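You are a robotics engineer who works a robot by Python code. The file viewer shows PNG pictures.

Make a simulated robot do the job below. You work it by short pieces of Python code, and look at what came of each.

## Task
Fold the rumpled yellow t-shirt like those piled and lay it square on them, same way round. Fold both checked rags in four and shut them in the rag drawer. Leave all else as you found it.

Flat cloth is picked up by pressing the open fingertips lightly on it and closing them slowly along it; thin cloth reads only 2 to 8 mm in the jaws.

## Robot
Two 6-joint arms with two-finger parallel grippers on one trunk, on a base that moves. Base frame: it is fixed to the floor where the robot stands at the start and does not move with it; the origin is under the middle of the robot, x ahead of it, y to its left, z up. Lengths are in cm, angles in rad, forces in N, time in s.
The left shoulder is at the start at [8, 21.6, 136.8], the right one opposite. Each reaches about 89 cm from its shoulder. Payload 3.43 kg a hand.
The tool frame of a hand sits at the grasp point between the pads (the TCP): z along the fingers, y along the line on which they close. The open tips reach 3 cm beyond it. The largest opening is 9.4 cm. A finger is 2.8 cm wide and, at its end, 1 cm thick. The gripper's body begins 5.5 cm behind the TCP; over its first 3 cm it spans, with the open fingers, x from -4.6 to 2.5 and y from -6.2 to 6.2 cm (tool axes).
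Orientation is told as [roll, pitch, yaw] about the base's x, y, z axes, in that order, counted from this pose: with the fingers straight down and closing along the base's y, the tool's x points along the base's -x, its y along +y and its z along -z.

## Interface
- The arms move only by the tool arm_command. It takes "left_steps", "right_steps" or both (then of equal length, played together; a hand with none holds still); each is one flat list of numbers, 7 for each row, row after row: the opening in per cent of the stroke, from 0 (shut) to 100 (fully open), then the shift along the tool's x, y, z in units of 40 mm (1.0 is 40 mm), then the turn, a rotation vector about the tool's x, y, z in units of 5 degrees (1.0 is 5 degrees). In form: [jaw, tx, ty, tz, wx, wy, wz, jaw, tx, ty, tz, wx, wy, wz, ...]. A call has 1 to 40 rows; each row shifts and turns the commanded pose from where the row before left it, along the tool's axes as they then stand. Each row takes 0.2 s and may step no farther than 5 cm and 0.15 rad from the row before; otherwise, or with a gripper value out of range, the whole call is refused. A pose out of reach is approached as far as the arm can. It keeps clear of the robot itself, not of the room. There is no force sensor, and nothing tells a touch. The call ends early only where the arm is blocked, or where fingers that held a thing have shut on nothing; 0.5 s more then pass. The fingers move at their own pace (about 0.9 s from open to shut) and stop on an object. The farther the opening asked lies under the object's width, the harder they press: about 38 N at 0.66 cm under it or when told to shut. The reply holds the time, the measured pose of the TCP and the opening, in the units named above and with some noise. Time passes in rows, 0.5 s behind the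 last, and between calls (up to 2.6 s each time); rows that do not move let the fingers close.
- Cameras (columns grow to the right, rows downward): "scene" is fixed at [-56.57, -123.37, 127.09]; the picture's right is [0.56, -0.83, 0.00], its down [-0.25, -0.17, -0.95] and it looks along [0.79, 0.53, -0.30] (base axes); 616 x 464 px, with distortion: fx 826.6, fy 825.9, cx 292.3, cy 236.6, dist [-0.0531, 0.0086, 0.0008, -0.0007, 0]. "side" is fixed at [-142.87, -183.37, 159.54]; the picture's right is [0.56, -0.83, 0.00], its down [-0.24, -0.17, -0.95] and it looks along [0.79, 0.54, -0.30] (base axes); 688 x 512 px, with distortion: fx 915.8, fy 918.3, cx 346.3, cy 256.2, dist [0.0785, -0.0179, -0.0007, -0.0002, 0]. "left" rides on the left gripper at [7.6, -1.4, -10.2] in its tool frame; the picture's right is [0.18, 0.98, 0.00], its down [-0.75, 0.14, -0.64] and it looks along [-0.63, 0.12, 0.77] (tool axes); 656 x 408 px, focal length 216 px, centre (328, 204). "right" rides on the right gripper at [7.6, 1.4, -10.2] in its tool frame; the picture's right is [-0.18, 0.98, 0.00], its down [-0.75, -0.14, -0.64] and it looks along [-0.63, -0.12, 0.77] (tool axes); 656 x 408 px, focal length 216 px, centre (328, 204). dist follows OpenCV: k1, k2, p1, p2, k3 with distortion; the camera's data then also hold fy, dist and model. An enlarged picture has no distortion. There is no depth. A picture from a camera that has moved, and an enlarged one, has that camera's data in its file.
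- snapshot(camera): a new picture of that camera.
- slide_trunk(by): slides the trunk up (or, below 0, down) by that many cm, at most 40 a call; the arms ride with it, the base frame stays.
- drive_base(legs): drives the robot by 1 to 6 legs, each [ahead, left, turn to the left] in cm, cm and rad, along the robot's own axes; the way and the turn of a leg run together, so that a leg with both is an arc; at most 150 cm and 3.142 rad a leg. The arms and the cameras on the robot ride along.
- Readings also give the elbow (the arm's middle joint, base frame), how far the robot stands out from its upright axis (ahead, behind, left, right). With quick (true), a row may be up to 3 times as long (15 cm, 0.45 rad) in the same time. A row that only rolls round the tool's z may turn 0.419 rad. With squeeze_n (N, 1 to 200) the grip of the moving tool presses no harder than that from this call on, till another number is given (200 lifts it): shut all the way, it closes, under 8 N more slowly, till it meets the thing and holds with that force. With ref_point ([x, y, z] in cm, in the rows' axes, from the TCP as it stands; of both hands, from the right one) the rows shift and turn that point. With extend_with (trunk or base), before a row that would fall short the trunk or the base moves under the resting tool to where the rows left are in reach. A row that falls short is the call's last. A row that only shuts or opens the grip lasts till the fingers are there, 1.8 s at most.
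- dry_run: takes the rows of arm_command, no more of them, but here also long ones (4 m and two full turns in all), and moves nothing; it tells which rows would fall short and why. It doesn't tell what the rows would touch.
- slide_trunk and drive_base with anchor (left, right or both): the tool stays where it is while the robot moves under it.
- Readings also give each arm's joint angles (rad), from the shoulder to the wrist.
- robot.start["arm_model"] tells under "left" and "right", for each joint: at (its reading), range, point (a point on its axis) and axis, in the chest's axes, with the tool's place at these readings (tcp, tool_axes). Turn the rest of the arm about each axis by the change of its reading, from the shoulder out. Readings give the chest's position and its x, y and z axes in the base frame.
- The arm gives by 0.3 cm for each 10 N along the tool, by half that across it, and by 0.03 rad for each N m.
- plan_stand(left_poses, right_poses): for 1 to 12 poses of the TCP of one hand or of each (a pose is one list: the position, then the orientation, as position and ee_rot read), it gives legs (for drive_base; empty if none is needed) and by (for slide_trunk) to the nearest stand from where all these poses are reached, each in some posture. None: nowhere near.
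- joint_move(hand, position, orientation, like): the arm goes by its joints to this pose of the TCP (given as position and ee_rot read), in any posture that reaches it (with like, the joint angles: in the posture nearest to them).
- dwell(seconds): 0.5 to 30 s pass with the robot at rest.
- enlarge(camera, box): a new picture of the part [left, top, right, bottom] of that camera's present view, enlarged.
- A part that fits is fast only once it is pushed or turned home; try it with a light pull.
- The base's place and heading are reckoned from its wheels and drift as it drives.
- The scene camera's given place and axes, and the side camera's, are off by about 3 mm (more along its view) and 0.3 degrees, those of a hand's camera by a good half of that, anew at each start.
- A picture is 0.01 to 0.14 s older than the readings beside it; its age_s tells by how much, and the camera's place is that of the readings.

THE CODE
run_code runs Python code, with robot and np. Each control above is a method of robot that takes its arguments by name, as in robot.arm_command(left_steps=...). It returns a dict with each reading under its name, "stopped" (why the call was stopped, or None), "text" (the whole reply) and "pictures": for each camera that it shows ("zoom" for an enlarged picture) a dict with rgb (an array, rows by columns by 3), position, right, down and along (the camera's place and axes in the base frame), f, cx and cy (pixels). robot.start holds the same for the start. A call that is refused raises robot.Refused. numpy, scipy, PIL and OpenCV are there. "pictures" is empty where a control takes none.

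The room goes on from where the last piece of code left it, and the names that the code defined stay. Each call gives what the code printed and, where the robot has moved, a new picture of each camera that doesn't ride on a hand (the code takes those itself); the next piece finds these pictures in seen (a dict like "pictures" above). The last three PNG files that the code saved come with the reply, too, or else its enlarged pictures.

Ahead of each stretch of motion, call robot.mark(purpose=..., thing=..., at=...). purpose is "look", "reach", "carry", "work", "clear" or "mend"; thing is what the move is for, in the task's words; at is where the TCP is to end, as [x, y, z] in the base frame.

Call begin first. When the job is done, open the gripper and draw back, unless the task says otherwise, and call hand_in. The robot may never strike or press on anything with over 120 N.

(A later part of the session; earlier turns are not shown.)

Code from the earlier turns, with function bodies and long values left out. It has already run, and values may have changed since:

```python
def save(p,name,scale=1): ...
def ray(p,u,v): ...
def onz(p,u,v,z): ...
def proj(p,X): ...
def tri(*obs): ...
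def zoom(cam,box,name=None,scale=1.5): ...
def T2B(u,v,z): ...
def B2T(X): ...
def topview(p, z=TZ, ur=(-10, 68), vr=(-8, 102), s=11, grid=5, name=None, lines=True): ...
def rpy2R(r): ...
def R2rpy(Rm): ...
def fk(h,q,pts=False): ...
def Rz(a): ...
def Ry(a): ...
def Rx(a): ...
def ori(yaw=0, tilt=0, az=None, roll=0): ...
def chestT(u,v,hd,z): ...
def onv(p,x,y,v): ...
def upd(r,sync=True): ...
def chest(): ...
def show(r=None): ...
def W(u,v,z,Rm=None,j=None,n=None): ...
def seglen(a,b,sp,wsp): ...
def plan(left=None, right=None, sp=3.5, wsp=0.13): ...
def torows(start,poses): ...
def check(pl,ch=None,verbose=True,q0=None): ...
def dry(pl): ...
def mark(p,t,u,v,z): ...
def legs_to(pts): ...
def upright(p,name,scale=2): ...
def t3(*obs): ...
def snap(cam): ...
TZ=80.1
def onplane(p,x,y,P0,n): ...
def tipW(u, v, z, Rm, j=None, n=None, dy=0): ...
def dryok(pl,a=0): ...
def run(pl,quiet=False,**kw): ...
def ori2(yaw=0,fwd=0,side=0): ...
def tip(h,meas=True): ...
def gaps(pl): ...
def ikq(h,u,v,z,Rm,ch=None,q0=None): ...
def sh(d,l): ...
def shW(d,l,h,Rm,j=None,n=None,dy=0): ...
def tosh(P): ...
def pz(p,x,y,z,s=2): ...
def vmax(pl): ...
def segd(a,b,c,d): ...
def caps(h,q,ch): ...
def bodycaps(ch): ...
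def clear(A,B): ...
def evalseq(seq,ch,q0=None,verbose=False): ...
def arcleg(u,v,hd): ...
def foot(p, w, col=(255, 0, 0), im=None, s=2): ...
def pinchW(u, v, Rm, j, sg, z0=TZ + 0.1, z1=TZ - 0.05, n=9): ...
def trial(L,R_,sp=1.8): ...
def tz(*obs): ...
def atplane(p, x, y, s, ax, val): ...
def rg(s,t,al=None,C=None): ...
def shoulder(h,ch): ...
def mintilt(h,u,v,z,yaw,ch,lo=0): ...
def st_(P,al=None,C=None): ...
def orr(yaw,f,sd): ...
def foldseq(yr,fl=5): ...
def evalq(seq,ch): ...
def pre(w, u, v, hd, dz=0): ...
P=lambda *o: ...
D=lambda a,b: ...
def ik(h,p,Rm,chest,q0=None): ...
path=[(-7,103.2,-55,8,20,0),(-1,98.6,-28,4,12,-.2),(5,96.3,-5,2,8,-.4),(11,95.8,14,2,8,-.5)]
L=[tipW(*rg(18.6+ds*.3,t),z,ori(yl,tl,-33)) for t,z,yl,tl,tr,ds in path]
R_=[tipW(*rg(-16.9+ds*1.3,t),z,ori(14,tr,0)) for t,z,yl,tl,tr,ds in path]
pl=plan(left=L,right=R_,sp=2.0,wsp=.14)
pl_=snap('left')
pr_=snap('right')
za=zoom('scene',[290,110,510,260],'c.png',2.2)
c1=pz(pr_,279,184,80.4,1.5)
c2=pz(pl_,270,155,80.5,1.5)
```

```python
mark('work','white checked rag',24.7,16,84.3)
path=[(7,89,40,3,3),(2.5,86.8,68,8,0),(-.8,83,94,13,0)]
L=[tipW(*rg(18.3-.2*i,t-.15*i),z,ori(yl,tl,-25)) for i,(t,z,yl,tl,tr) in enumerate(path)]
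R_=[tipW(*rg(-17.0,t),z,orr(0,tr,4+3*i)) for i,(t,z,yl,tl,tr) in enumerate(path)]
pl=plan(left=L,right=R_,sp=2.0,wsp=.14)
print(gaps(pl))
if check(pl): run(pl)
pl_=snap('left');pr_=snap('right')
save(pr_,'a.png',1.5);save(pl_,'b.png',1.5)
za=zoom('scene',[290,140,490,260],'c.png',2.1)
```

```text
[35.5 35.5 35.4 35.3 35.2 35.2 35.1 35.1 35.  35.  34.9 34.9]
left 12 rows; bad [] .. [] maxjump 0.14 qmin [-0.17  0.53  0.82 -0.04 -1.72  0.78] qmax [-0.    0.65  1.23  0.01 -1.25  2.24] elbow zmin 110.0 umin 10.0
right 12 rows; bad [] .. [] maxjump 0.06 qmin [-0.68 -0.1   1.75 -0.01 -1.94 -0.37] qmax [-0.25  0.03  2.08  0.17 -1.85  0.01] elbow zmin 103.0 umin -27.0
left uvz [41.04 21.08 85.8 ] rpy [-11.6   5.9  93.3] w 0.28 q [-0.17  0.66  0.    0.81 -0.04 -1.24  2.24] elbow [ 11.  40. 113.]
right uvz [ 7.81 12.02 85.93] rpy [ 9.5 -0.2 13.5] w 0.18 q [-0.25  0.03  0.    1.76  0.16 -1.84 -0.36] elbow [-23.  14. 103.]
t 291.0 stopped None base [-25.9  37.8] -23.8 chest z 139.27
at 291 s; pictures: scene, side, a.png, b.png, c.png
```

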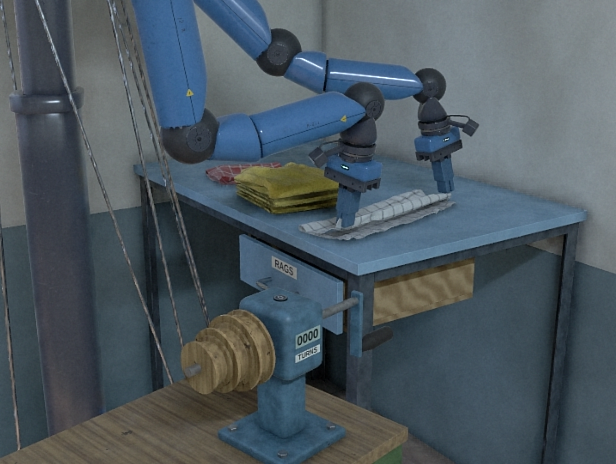

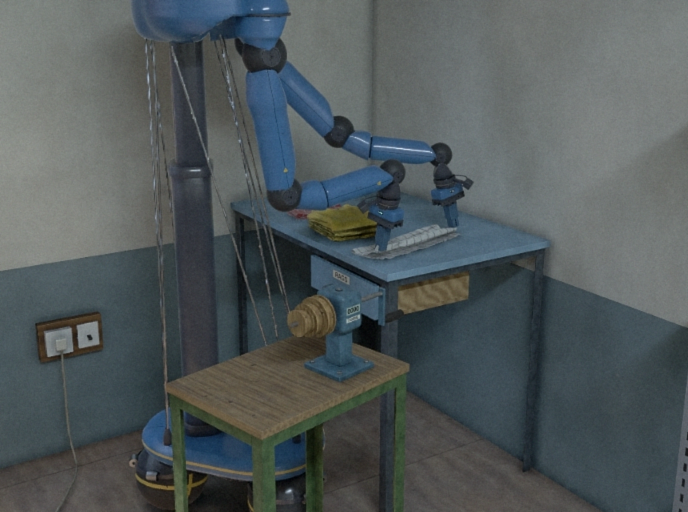

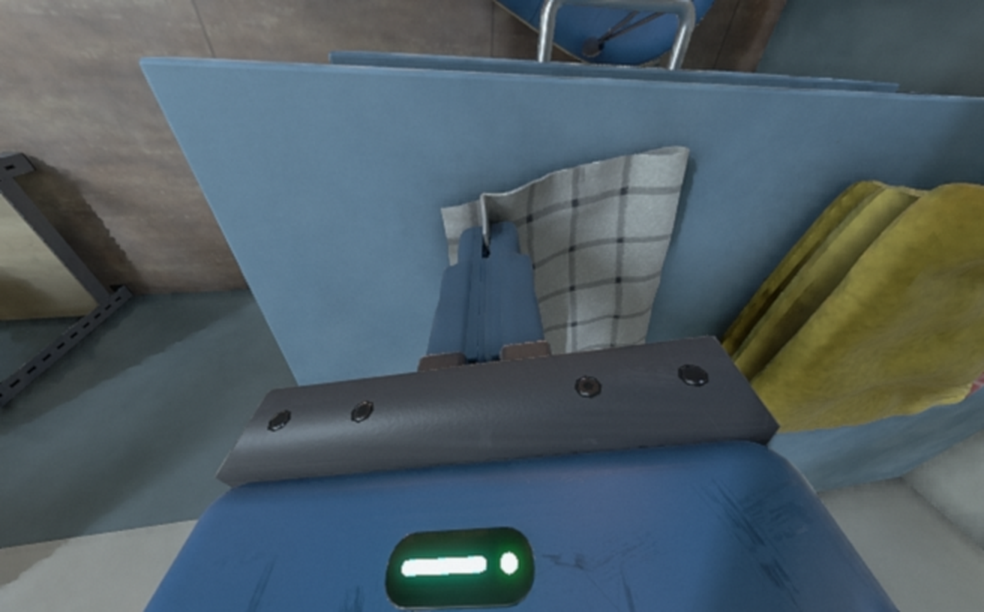

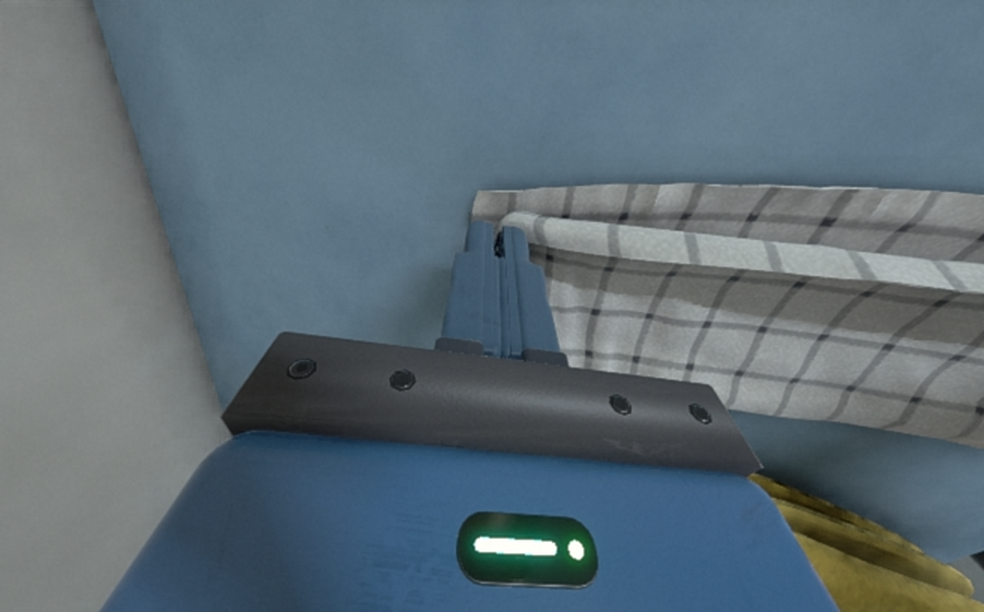

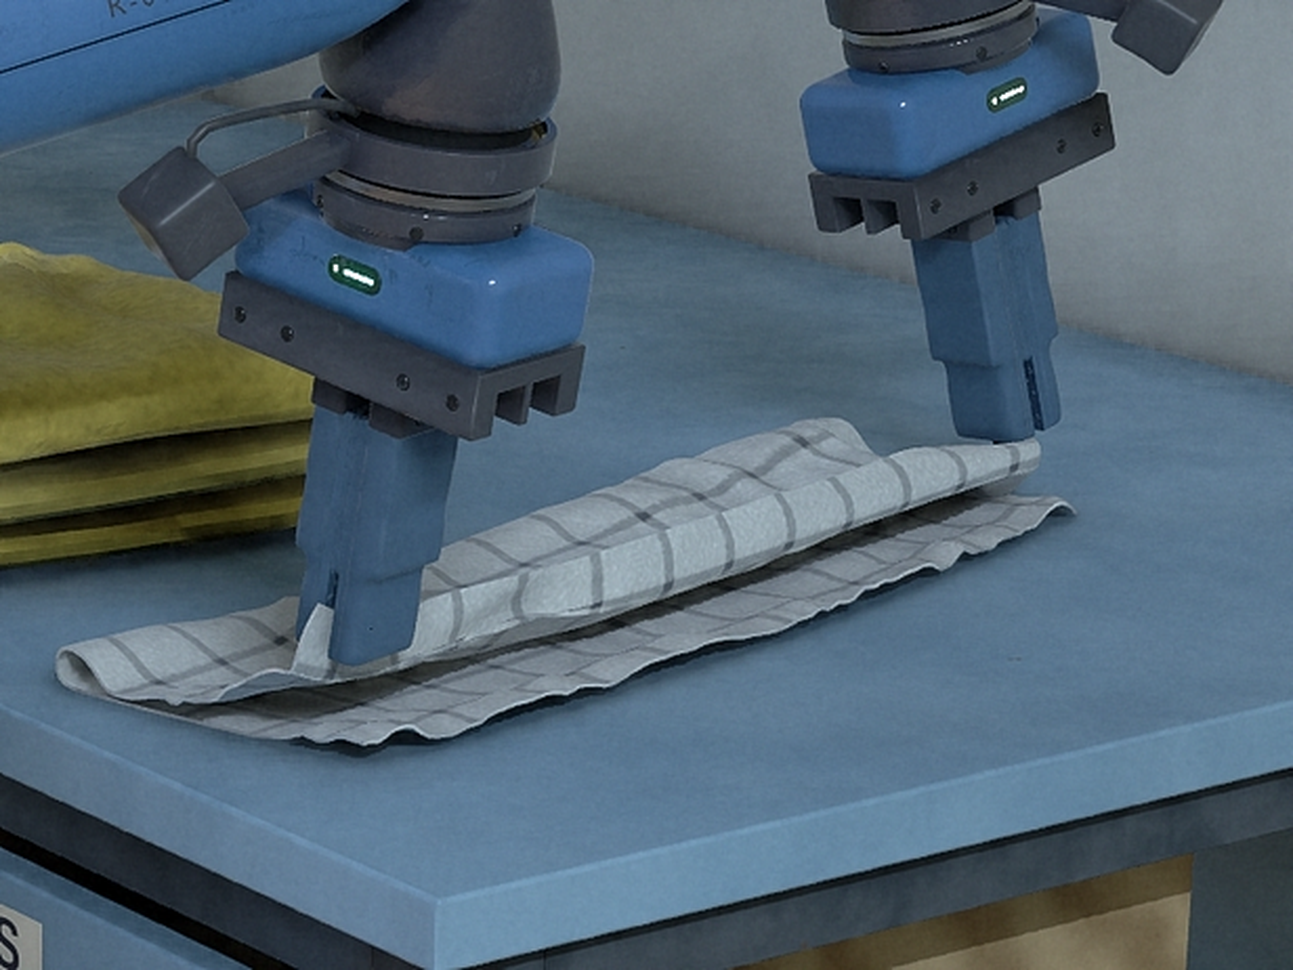

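```python
zb=zoom('left',[295,105,425,215],'a.png',2)
zs=zoom('scene',[405,175,470,215],'b.png',2)
hz2=zoom('right',[300,0,520,70],'c.png',1.6)
```

```text
at 291 s; pictures: a.png, b.png, c.png
```

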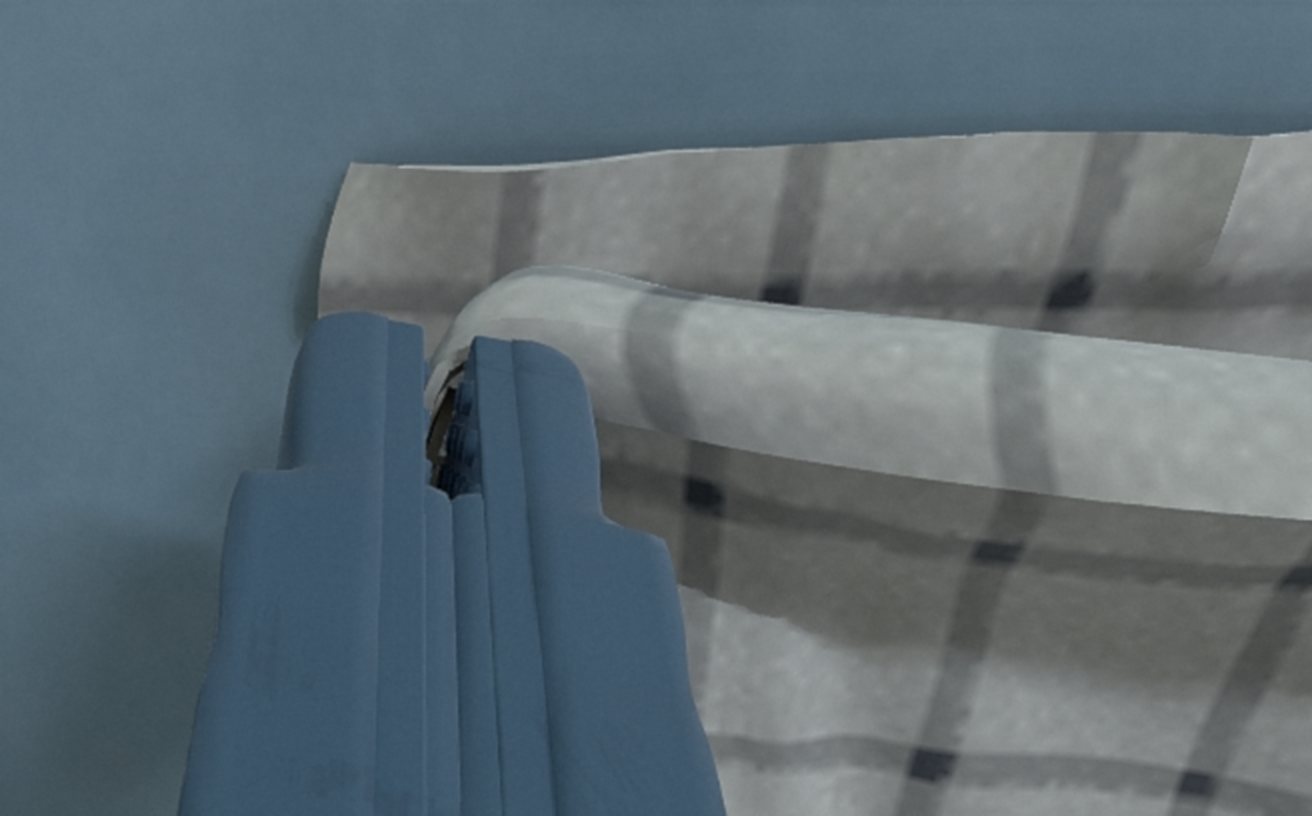

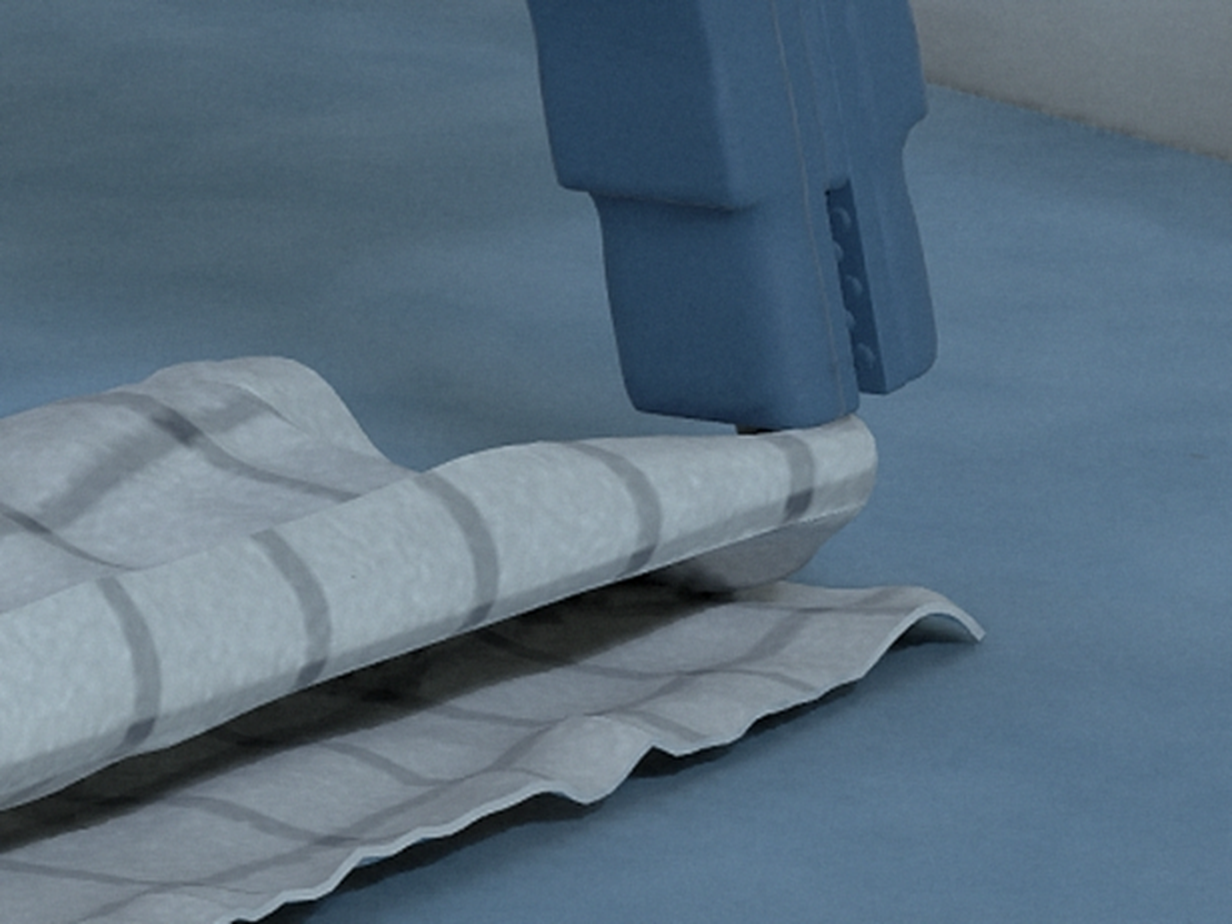

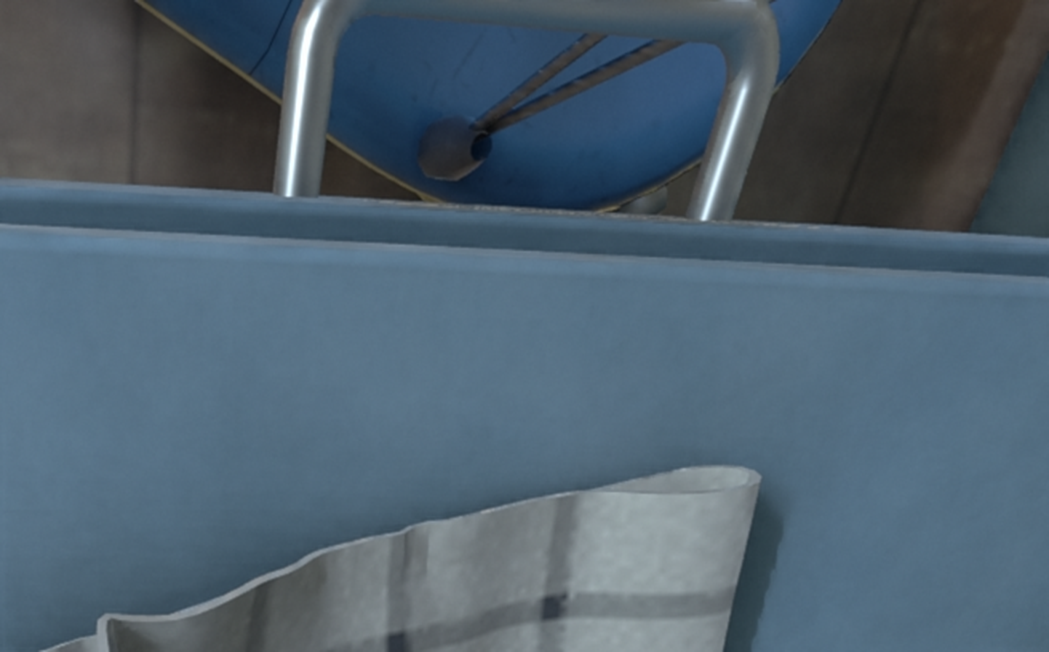

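```python
RL=ori(100,15,-25);RR=orr(0,0,8)
pl=plan(left=[tipW(*rg(17.6,-1.3),81.6,RL,n=3)],right=[tipW(*rg(-17.0,-1.3),81.3,RR)])
if check(pl): run(pl,quiet=True)
mark('clear','white checked rag',24,12,95)
L=[tipW(*rg(17.5,-1.6),81.6,RL,j=24,n=4),tipW(*rg(17.3,-4.2),81.6,ori(100,18,-25),j=26,n=4),tipW(*rg(17,-4.6),85,ori(95,16,-25),j=30,n=2),tipW(*rg(13,0),92.5,ori(75,10,-25),j=42)]
R_=[tipW(*rg(-17,-2.3),81.3,RR,j=24),tipW(*rg(-17,-3.9),81.4,RR,j=26),tipW(*rg(-17,-4.3),85,orr(0,3,6),j=30),tipW(*rg(-15.5,-3),92.5,orr(15,14,0),j=42)]
pl=plan(left=L,right=R_,sp=3)
if check(pl): run(pl)
pl_=snap('left');pr_=snap('right')
save(pr_,'a.png',1.5);save(pl_,'b.png',1.5)
za=zoom('scene',[290,160,490,260],'c.png',2.1)
```

```text
left 3 rows; bad [] .. [] maxjump 0.04 qmin [-0.18  0.63  0.8  -0.04 -1.22  2.27] qmax [-0.17  0.65  0.81 -0.04 -1.18  2.35] elbow zmin 112.0 umin 10.0
right 3 rows; bad [] .. [] maxjump 0.02 qmin [-0.26  0.02  1.71  0.13 -1.83 -0.38] qmax [-0.25  0.03  1.74  0.15 -1.78 -0.37] elbow zmin 103.0 umin -23.0
left 14 rows; bad [] .. [] maxjump 0.16 qmin [-0.23  0.54  0.7  -0.07 -1.69  1.94] qmax [-0.18  0.68  1.31 -0.04 -1.07  2.41] elbow zmin 110.0 umin 8.0
right 14 rows; bad [] .. [] maxjump 0.08 qmin [-0.25 -0.03  1.67  0.1  -1.86 -0.63] qmax [-0.19  0.06  2.11  0.13 -1.78 -0.39] elbow zmin 103.0 umin -25.0
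left uvz [36.25 20.91 95.4 ] rpy [-10.1   1.4  75.2] w 3.92 q [-0.22  0.54  0.    1.31 -0.04 -1.68  1.95] elbow [  8.  41. 110.]
right uvz [ 8.73 10.6  95.32] rpy [ -3.6 -13.   29.3] w 3.98 q [-0.25 -0.03  0.    2.12  0.1  -1.86 -0.63] elbow [-25.  14. 103.]
t 296.0 stopped None base [-25.9  37.8] -23.8 chest z 139.27
at 296 s; pictures: scene, side, a.png, b.png, c.png
```

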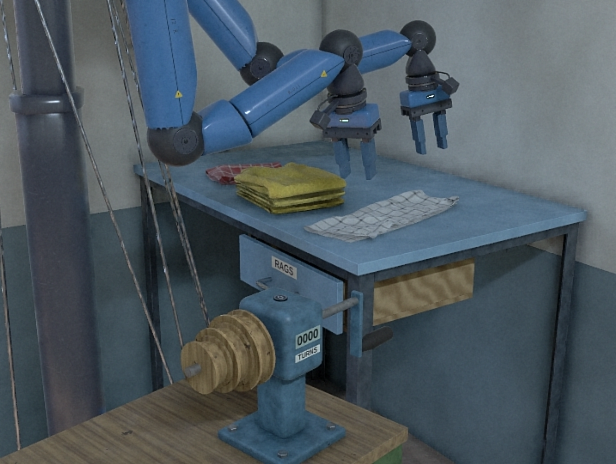

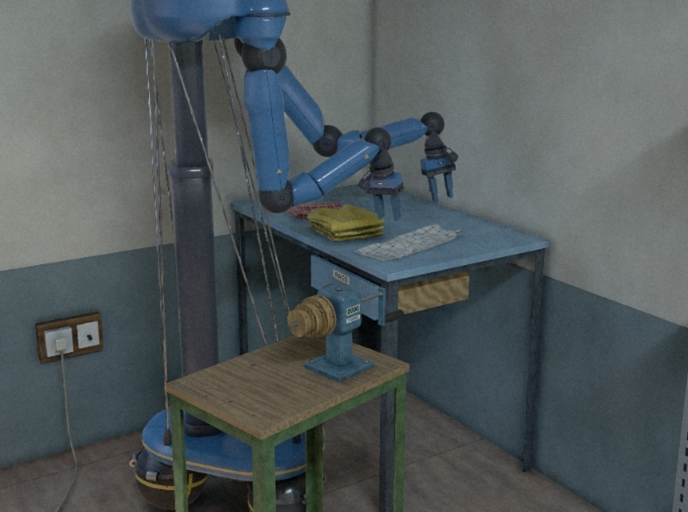

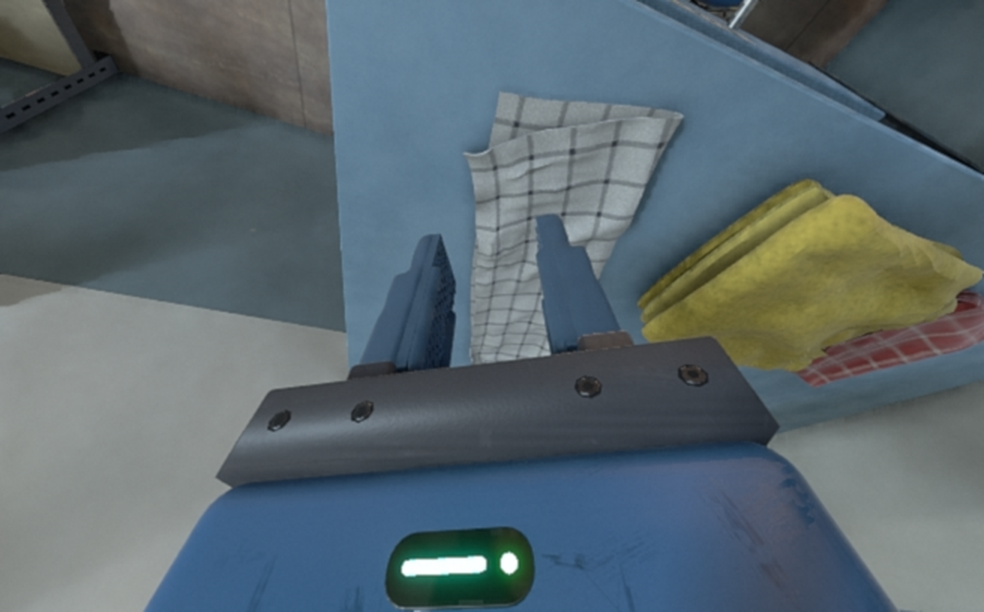

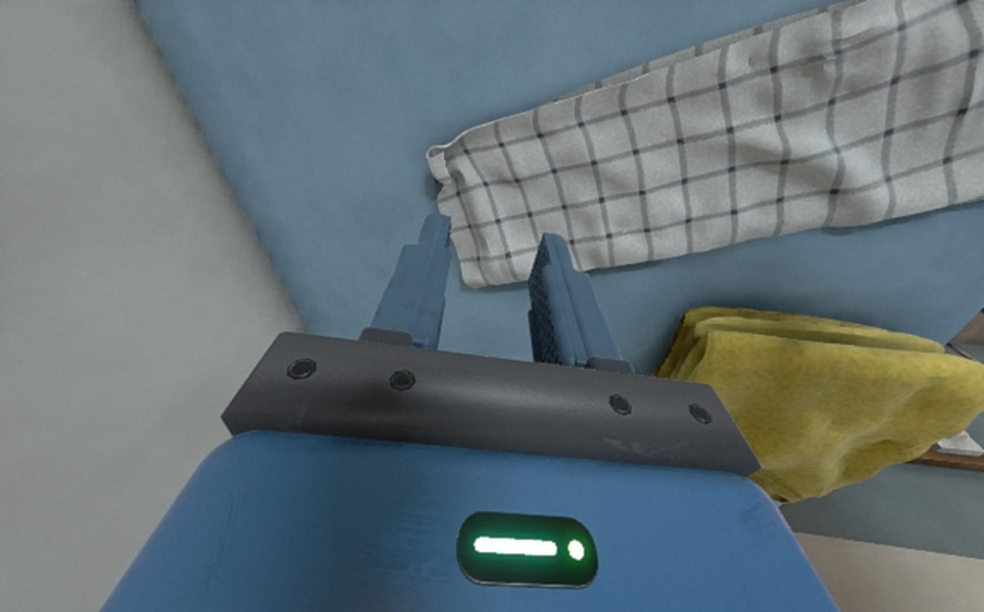

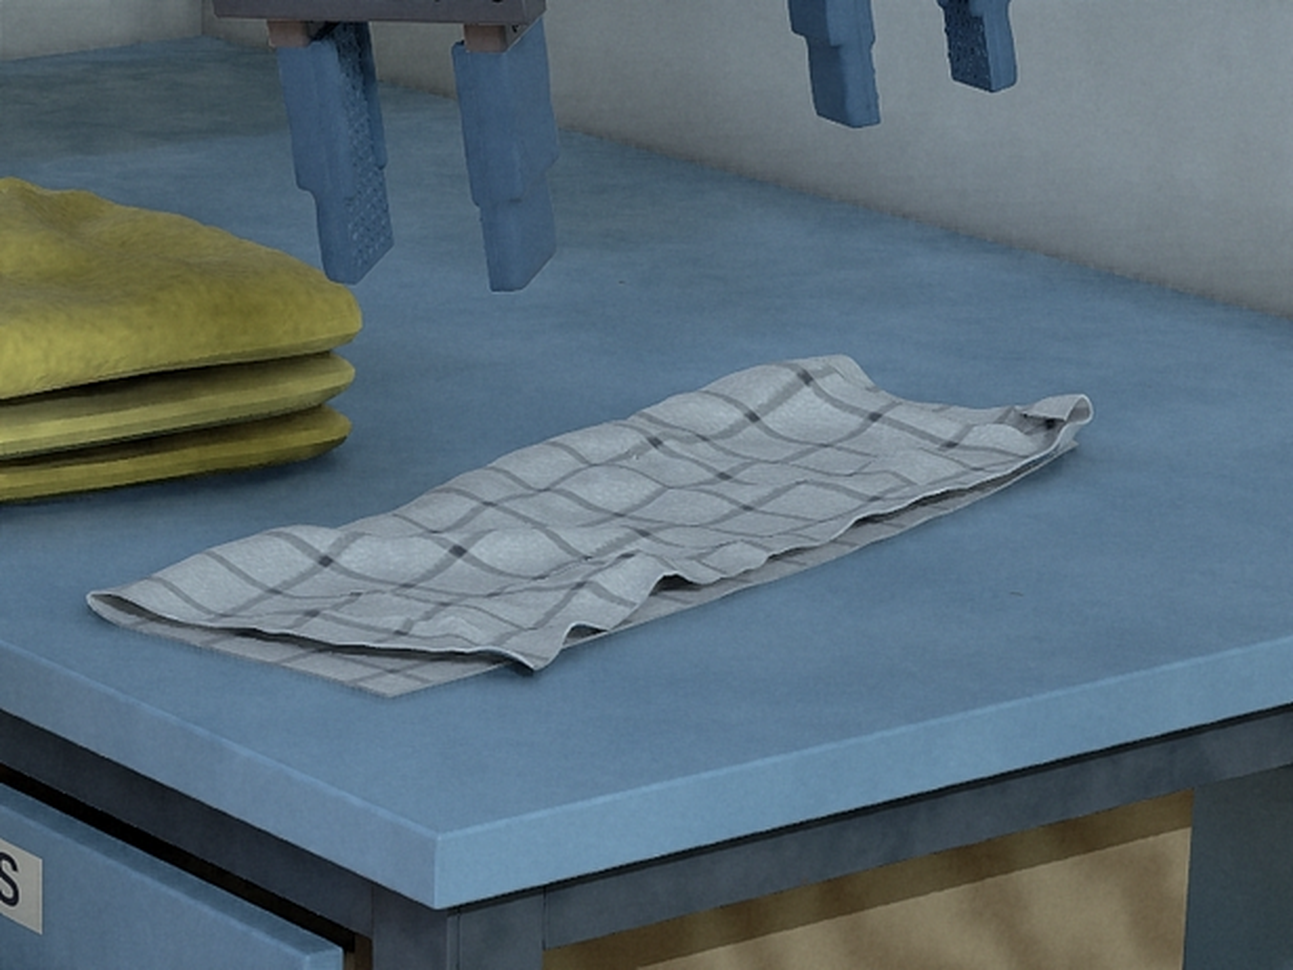

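```python
topview(pr_,z=80.4,ur=(0,26),vr=(2,30),s=30,grid=2,name='a.png')
topview(pl_,z=80.5,ur=(12,48),vr=(6,38),s=25,grid=2,name='b.png')
zr=zoom('right',[295,45,470,170],'c.png',2)
for n,p,x,y,zz in (('low near',pr_,500,91,80.2),('top near',pr_,464,154,80.4),('fold near',pr_,684,115,80.7),('top edge',pr_,473,230,80.5),('far fold',pl_,470,288,80.7),('far curl',pl_,428,150,81.3),('low edge',pl_,700,45,80.2),('top edge2',pl_,705,55,80.6),('fold mid',pl_,760,240,80.8)):
    print(n,st_(pz(p,x,y,zz,1.5)),pz(p,x,y,zz,1.5))
```

```text
low near [-18.   -2.8] [ 7.2 10.4 80.2]
top near [-13.7  -5.1] [11.9  9.2 80.4]
fold near [-17.8   9.2] [ 4.5 22.1 80.7]
top edge [-6.8 -4.3] [18.4 11.7 80.5]
far fold [20.2  8.7] [41.5 30.8 80.7]
far curl [18.9 -3.7] [43.2 18.5 81.3]
low edge [ 1.  -4.2] [26.  13.7 80.2]
top edge2 [ 0.9 -3.6] [25.8 14.2 80.6]
fold mid [-3.1  9. ] [18.8 25.5 80.8]
at 296 s; pictures: a.png, b.png, c.png
```

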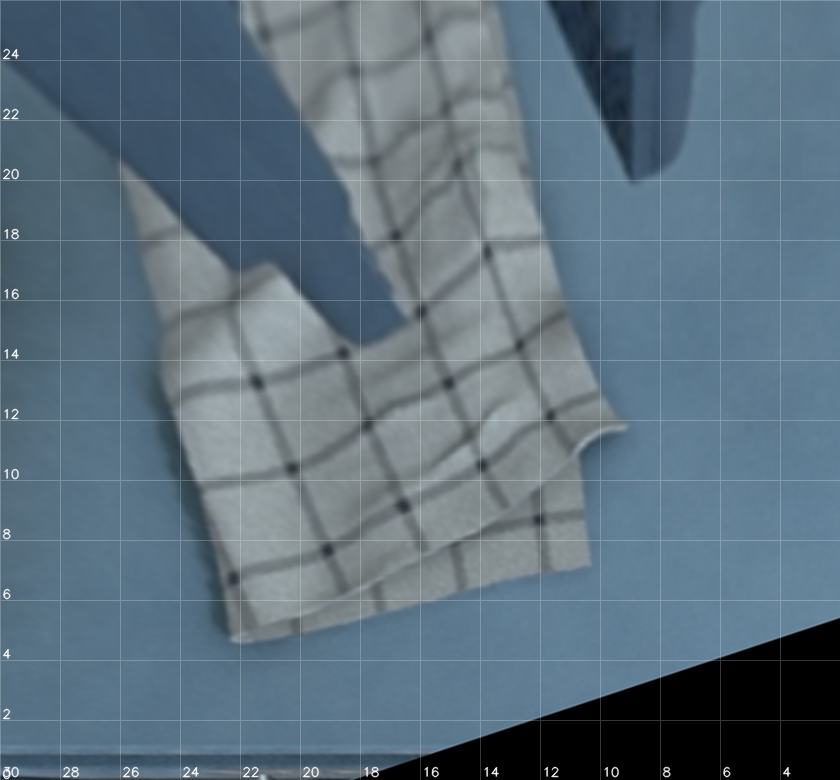

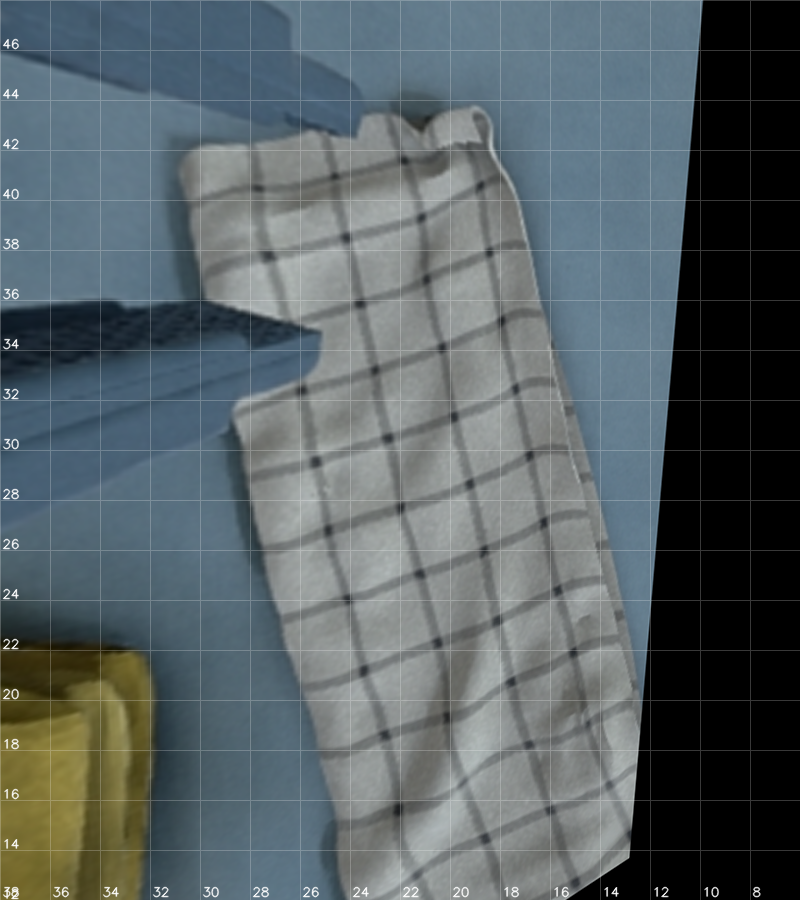

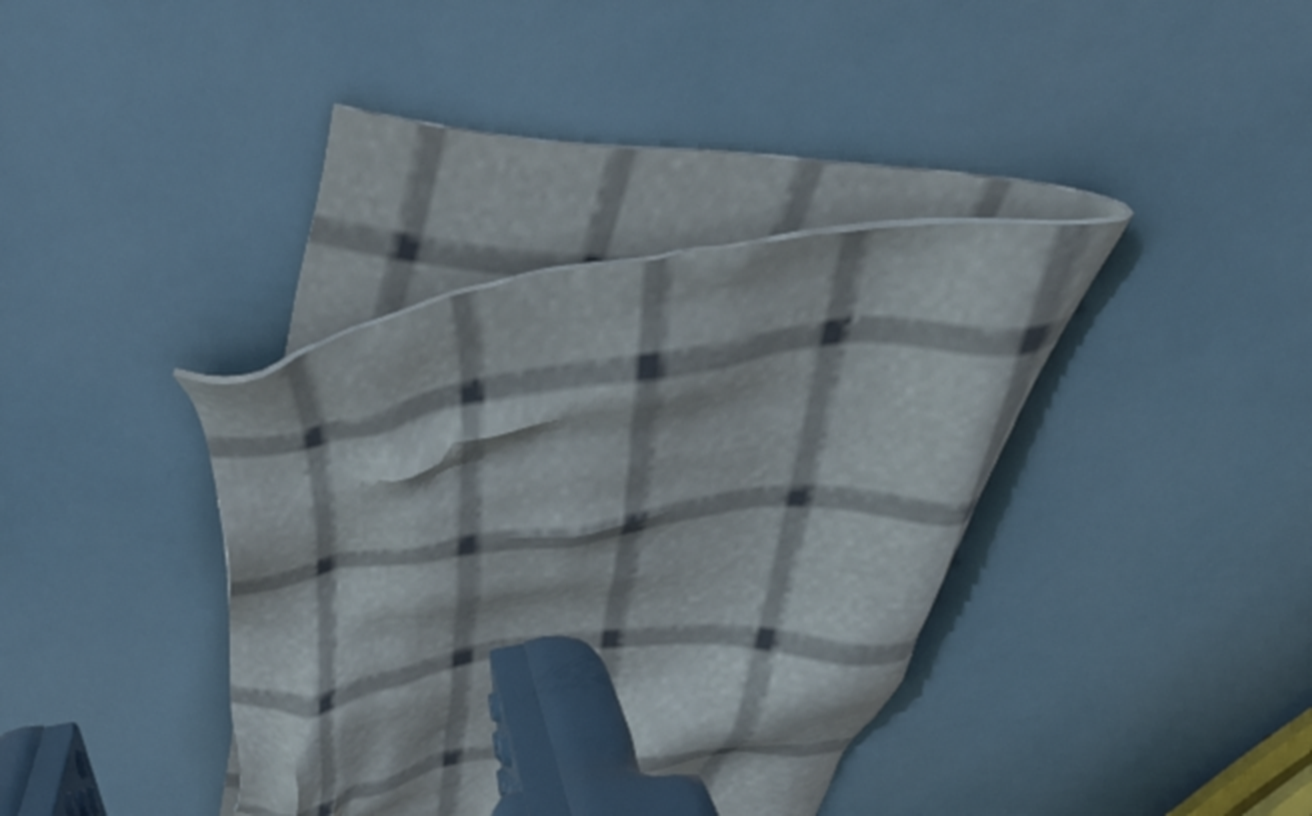

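```python
mark('mend','white checked rag',9,9.5,83)
upd(robot.slide_trunk(by=-5))
RR=orr(0,1,-3);RL=ori(104,2.5,-100)
R_=[tipW(*rg(-12.5,-4.6),83,RR,j=0,n=4),tipW(*rg(-12.5,-4.6),TZ-.05,RR,n=3),tipW(*rg(-16.7,-4.2),TZ-.08,RR,n=6),tipW(*rg(-16.9,-4.3),82.5,RR,n=2),tipW(*rg(-18,-5),88,orr(5,8,0),j=25,n=2)]
L=[tipW(*rg(14.5,.6),87,ori(85,8,-30),j=40),tipW(*rg(16,1.1),86.2,ori(93,6,-40)),tipW(*rg(18.2,1.7),85.2,ori(101,4,-70)),tipW(*rg(18.6,1.8),84.8,RL),tipW(*rg(18.8,1.8),84.5,RL)]
pl=plan(left=L,right=R_,sp=3)
if check(pl): run(pl)
pl_=snap('left');pr_=snap('right')
save(pr_,'a.png',1.5)
zb=zoom('left',[220,40,440,220],'b.png',1.8)
za=zoom('scene',[290,160,490,260],'c.png',2.1)
```

```text
left 17 rows; bad [] .. [] maxjump 0.05 qmin [-0.21  0.55  0.83 -0.04 -1.68  1.98] qmax [-0.1   0.77  1.29  0.04 -1.58  2.33] elbow zmin 105.0 umin 8.0
right 17 rows; bad [] .. [] maxjump 0.11 qmin [-0.33  0.    1.7  -0.05 -1.99 -0.56] qmax [-0.19  0.14  2.11  0.07 -1.8  -0.35] elbow zmin 98.0 umin -24.0
left uvz [41.75 23.93 87.46] rpy [  0.8   2.3 103.9] w 3.92 q [-0.1   0.76  0.    0.84  0.04 -1.59  2.33] elbow [ 14.  41. 111.]
right uvz [ 7.27  8.26 90.94] rpy [-0.8 -8.3 19.1] w 2.4 q [-0.2  -0.    0.    2.12  0.07 -1.98 -0.52] elbow [-24.  14.  98.]
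t 301.1 stopped None base [-25.9  37.8] -23.8 chest z 134.28
at 301 s; pictures: scene, side, a.png, b.png, c.png
```

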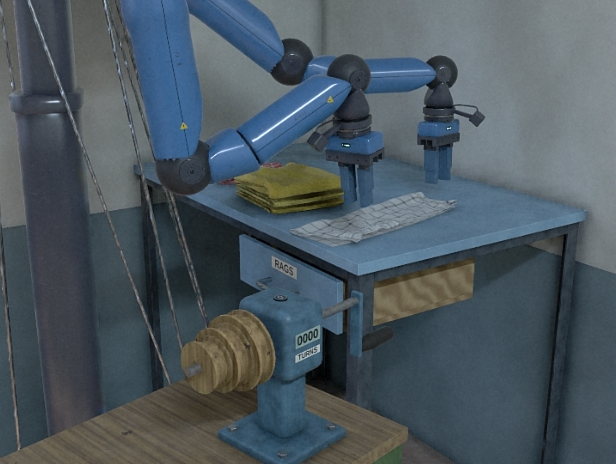

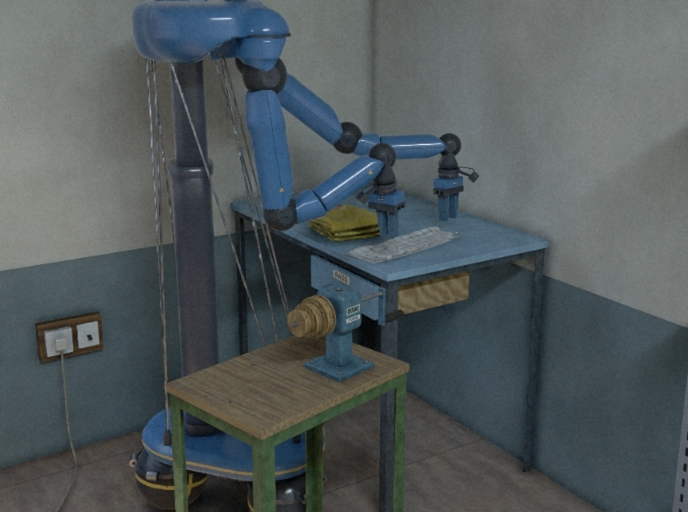

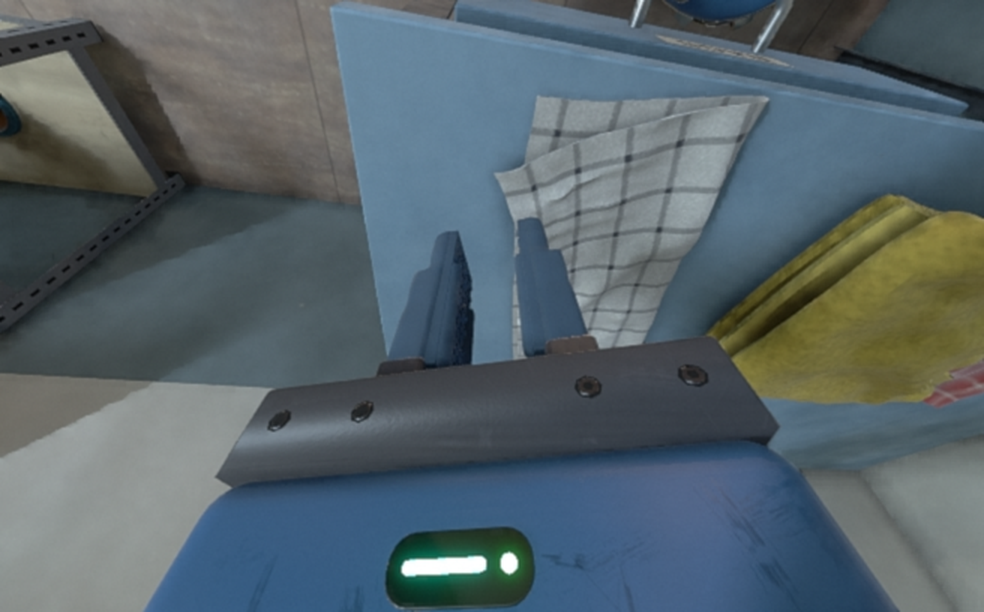

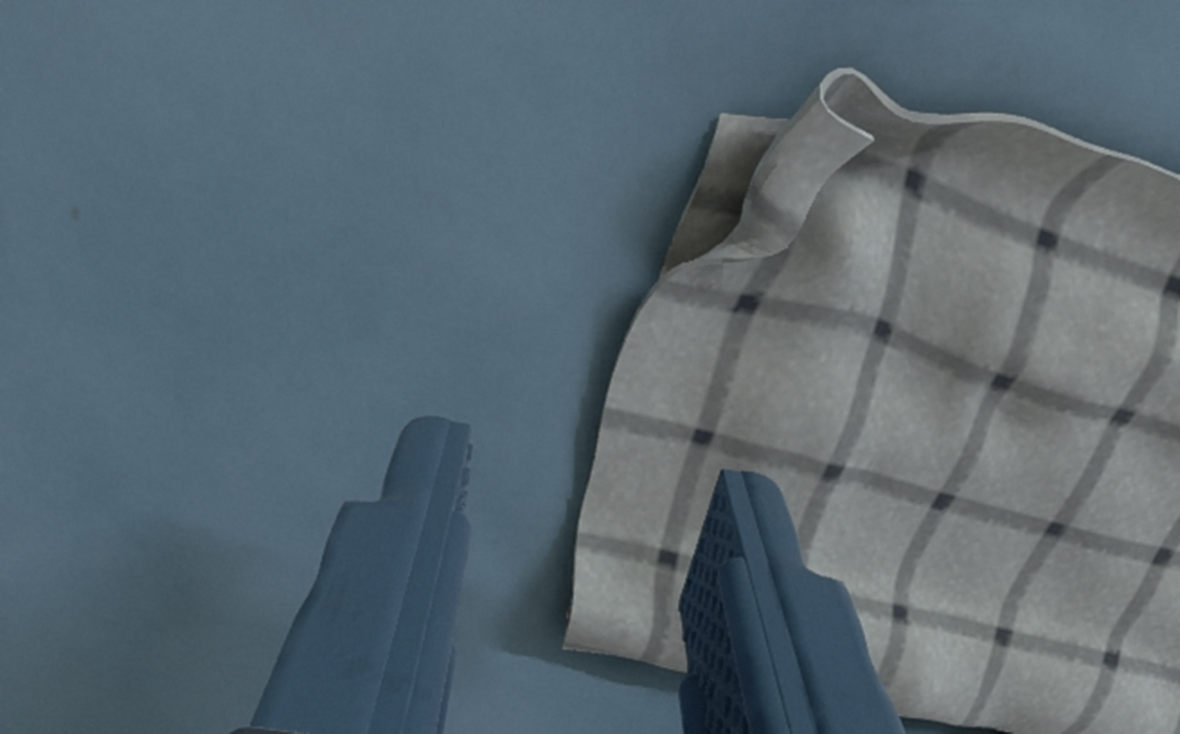

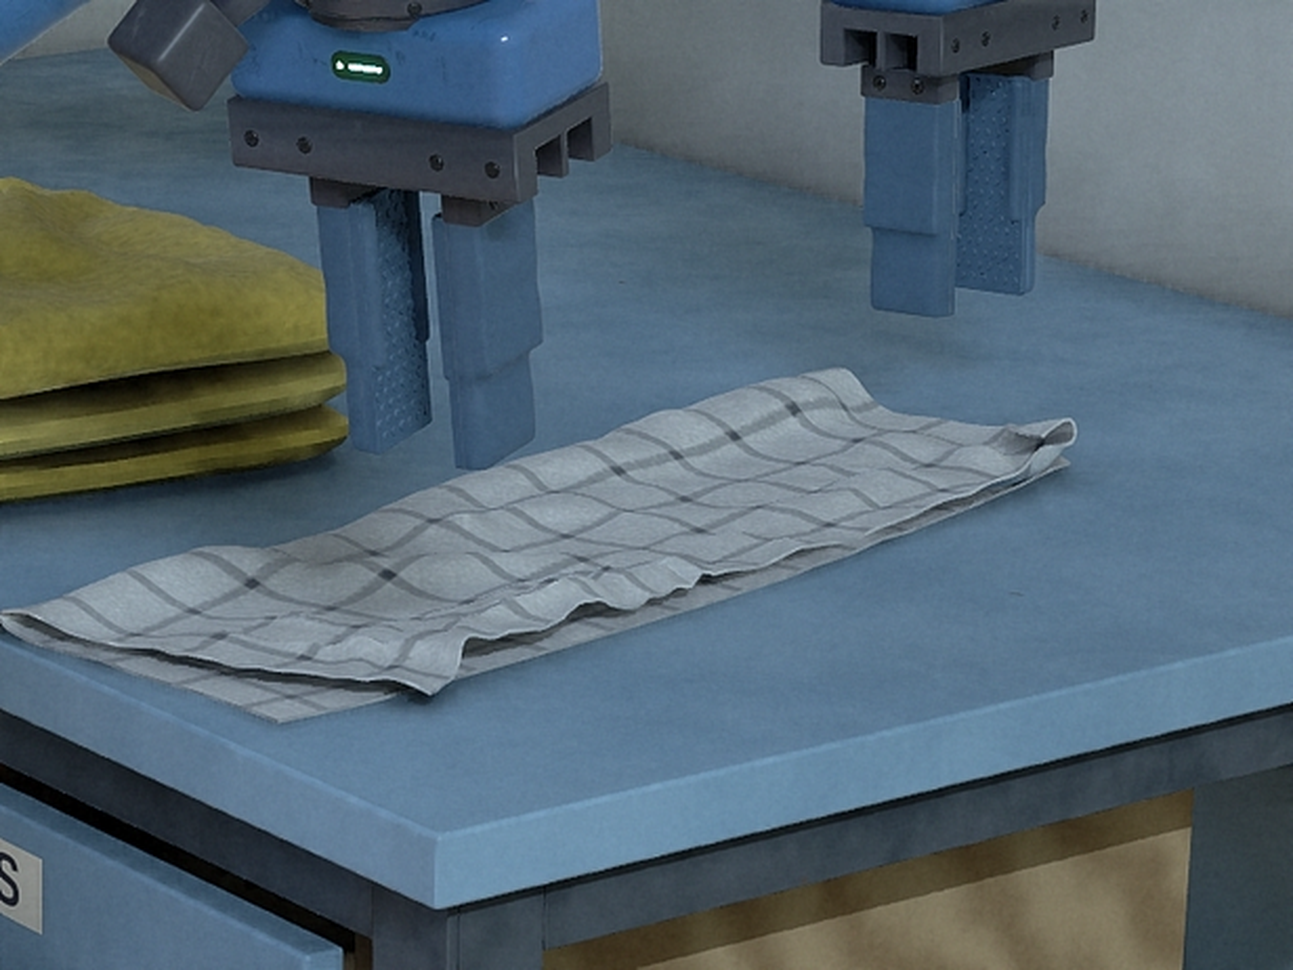

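```python
zr=zoom('right',[315,50,445,170],'a.png',2.2)
zs=zoom('scene',[320,205,420,255],'b.png',2.2)
topview(pr_,z=80.3,ur=(0,20),vr=(2,26),s=36,grid=1,name='c.png')
```

```text
at 301 s; pictures: a.png, b.png, c.png
```

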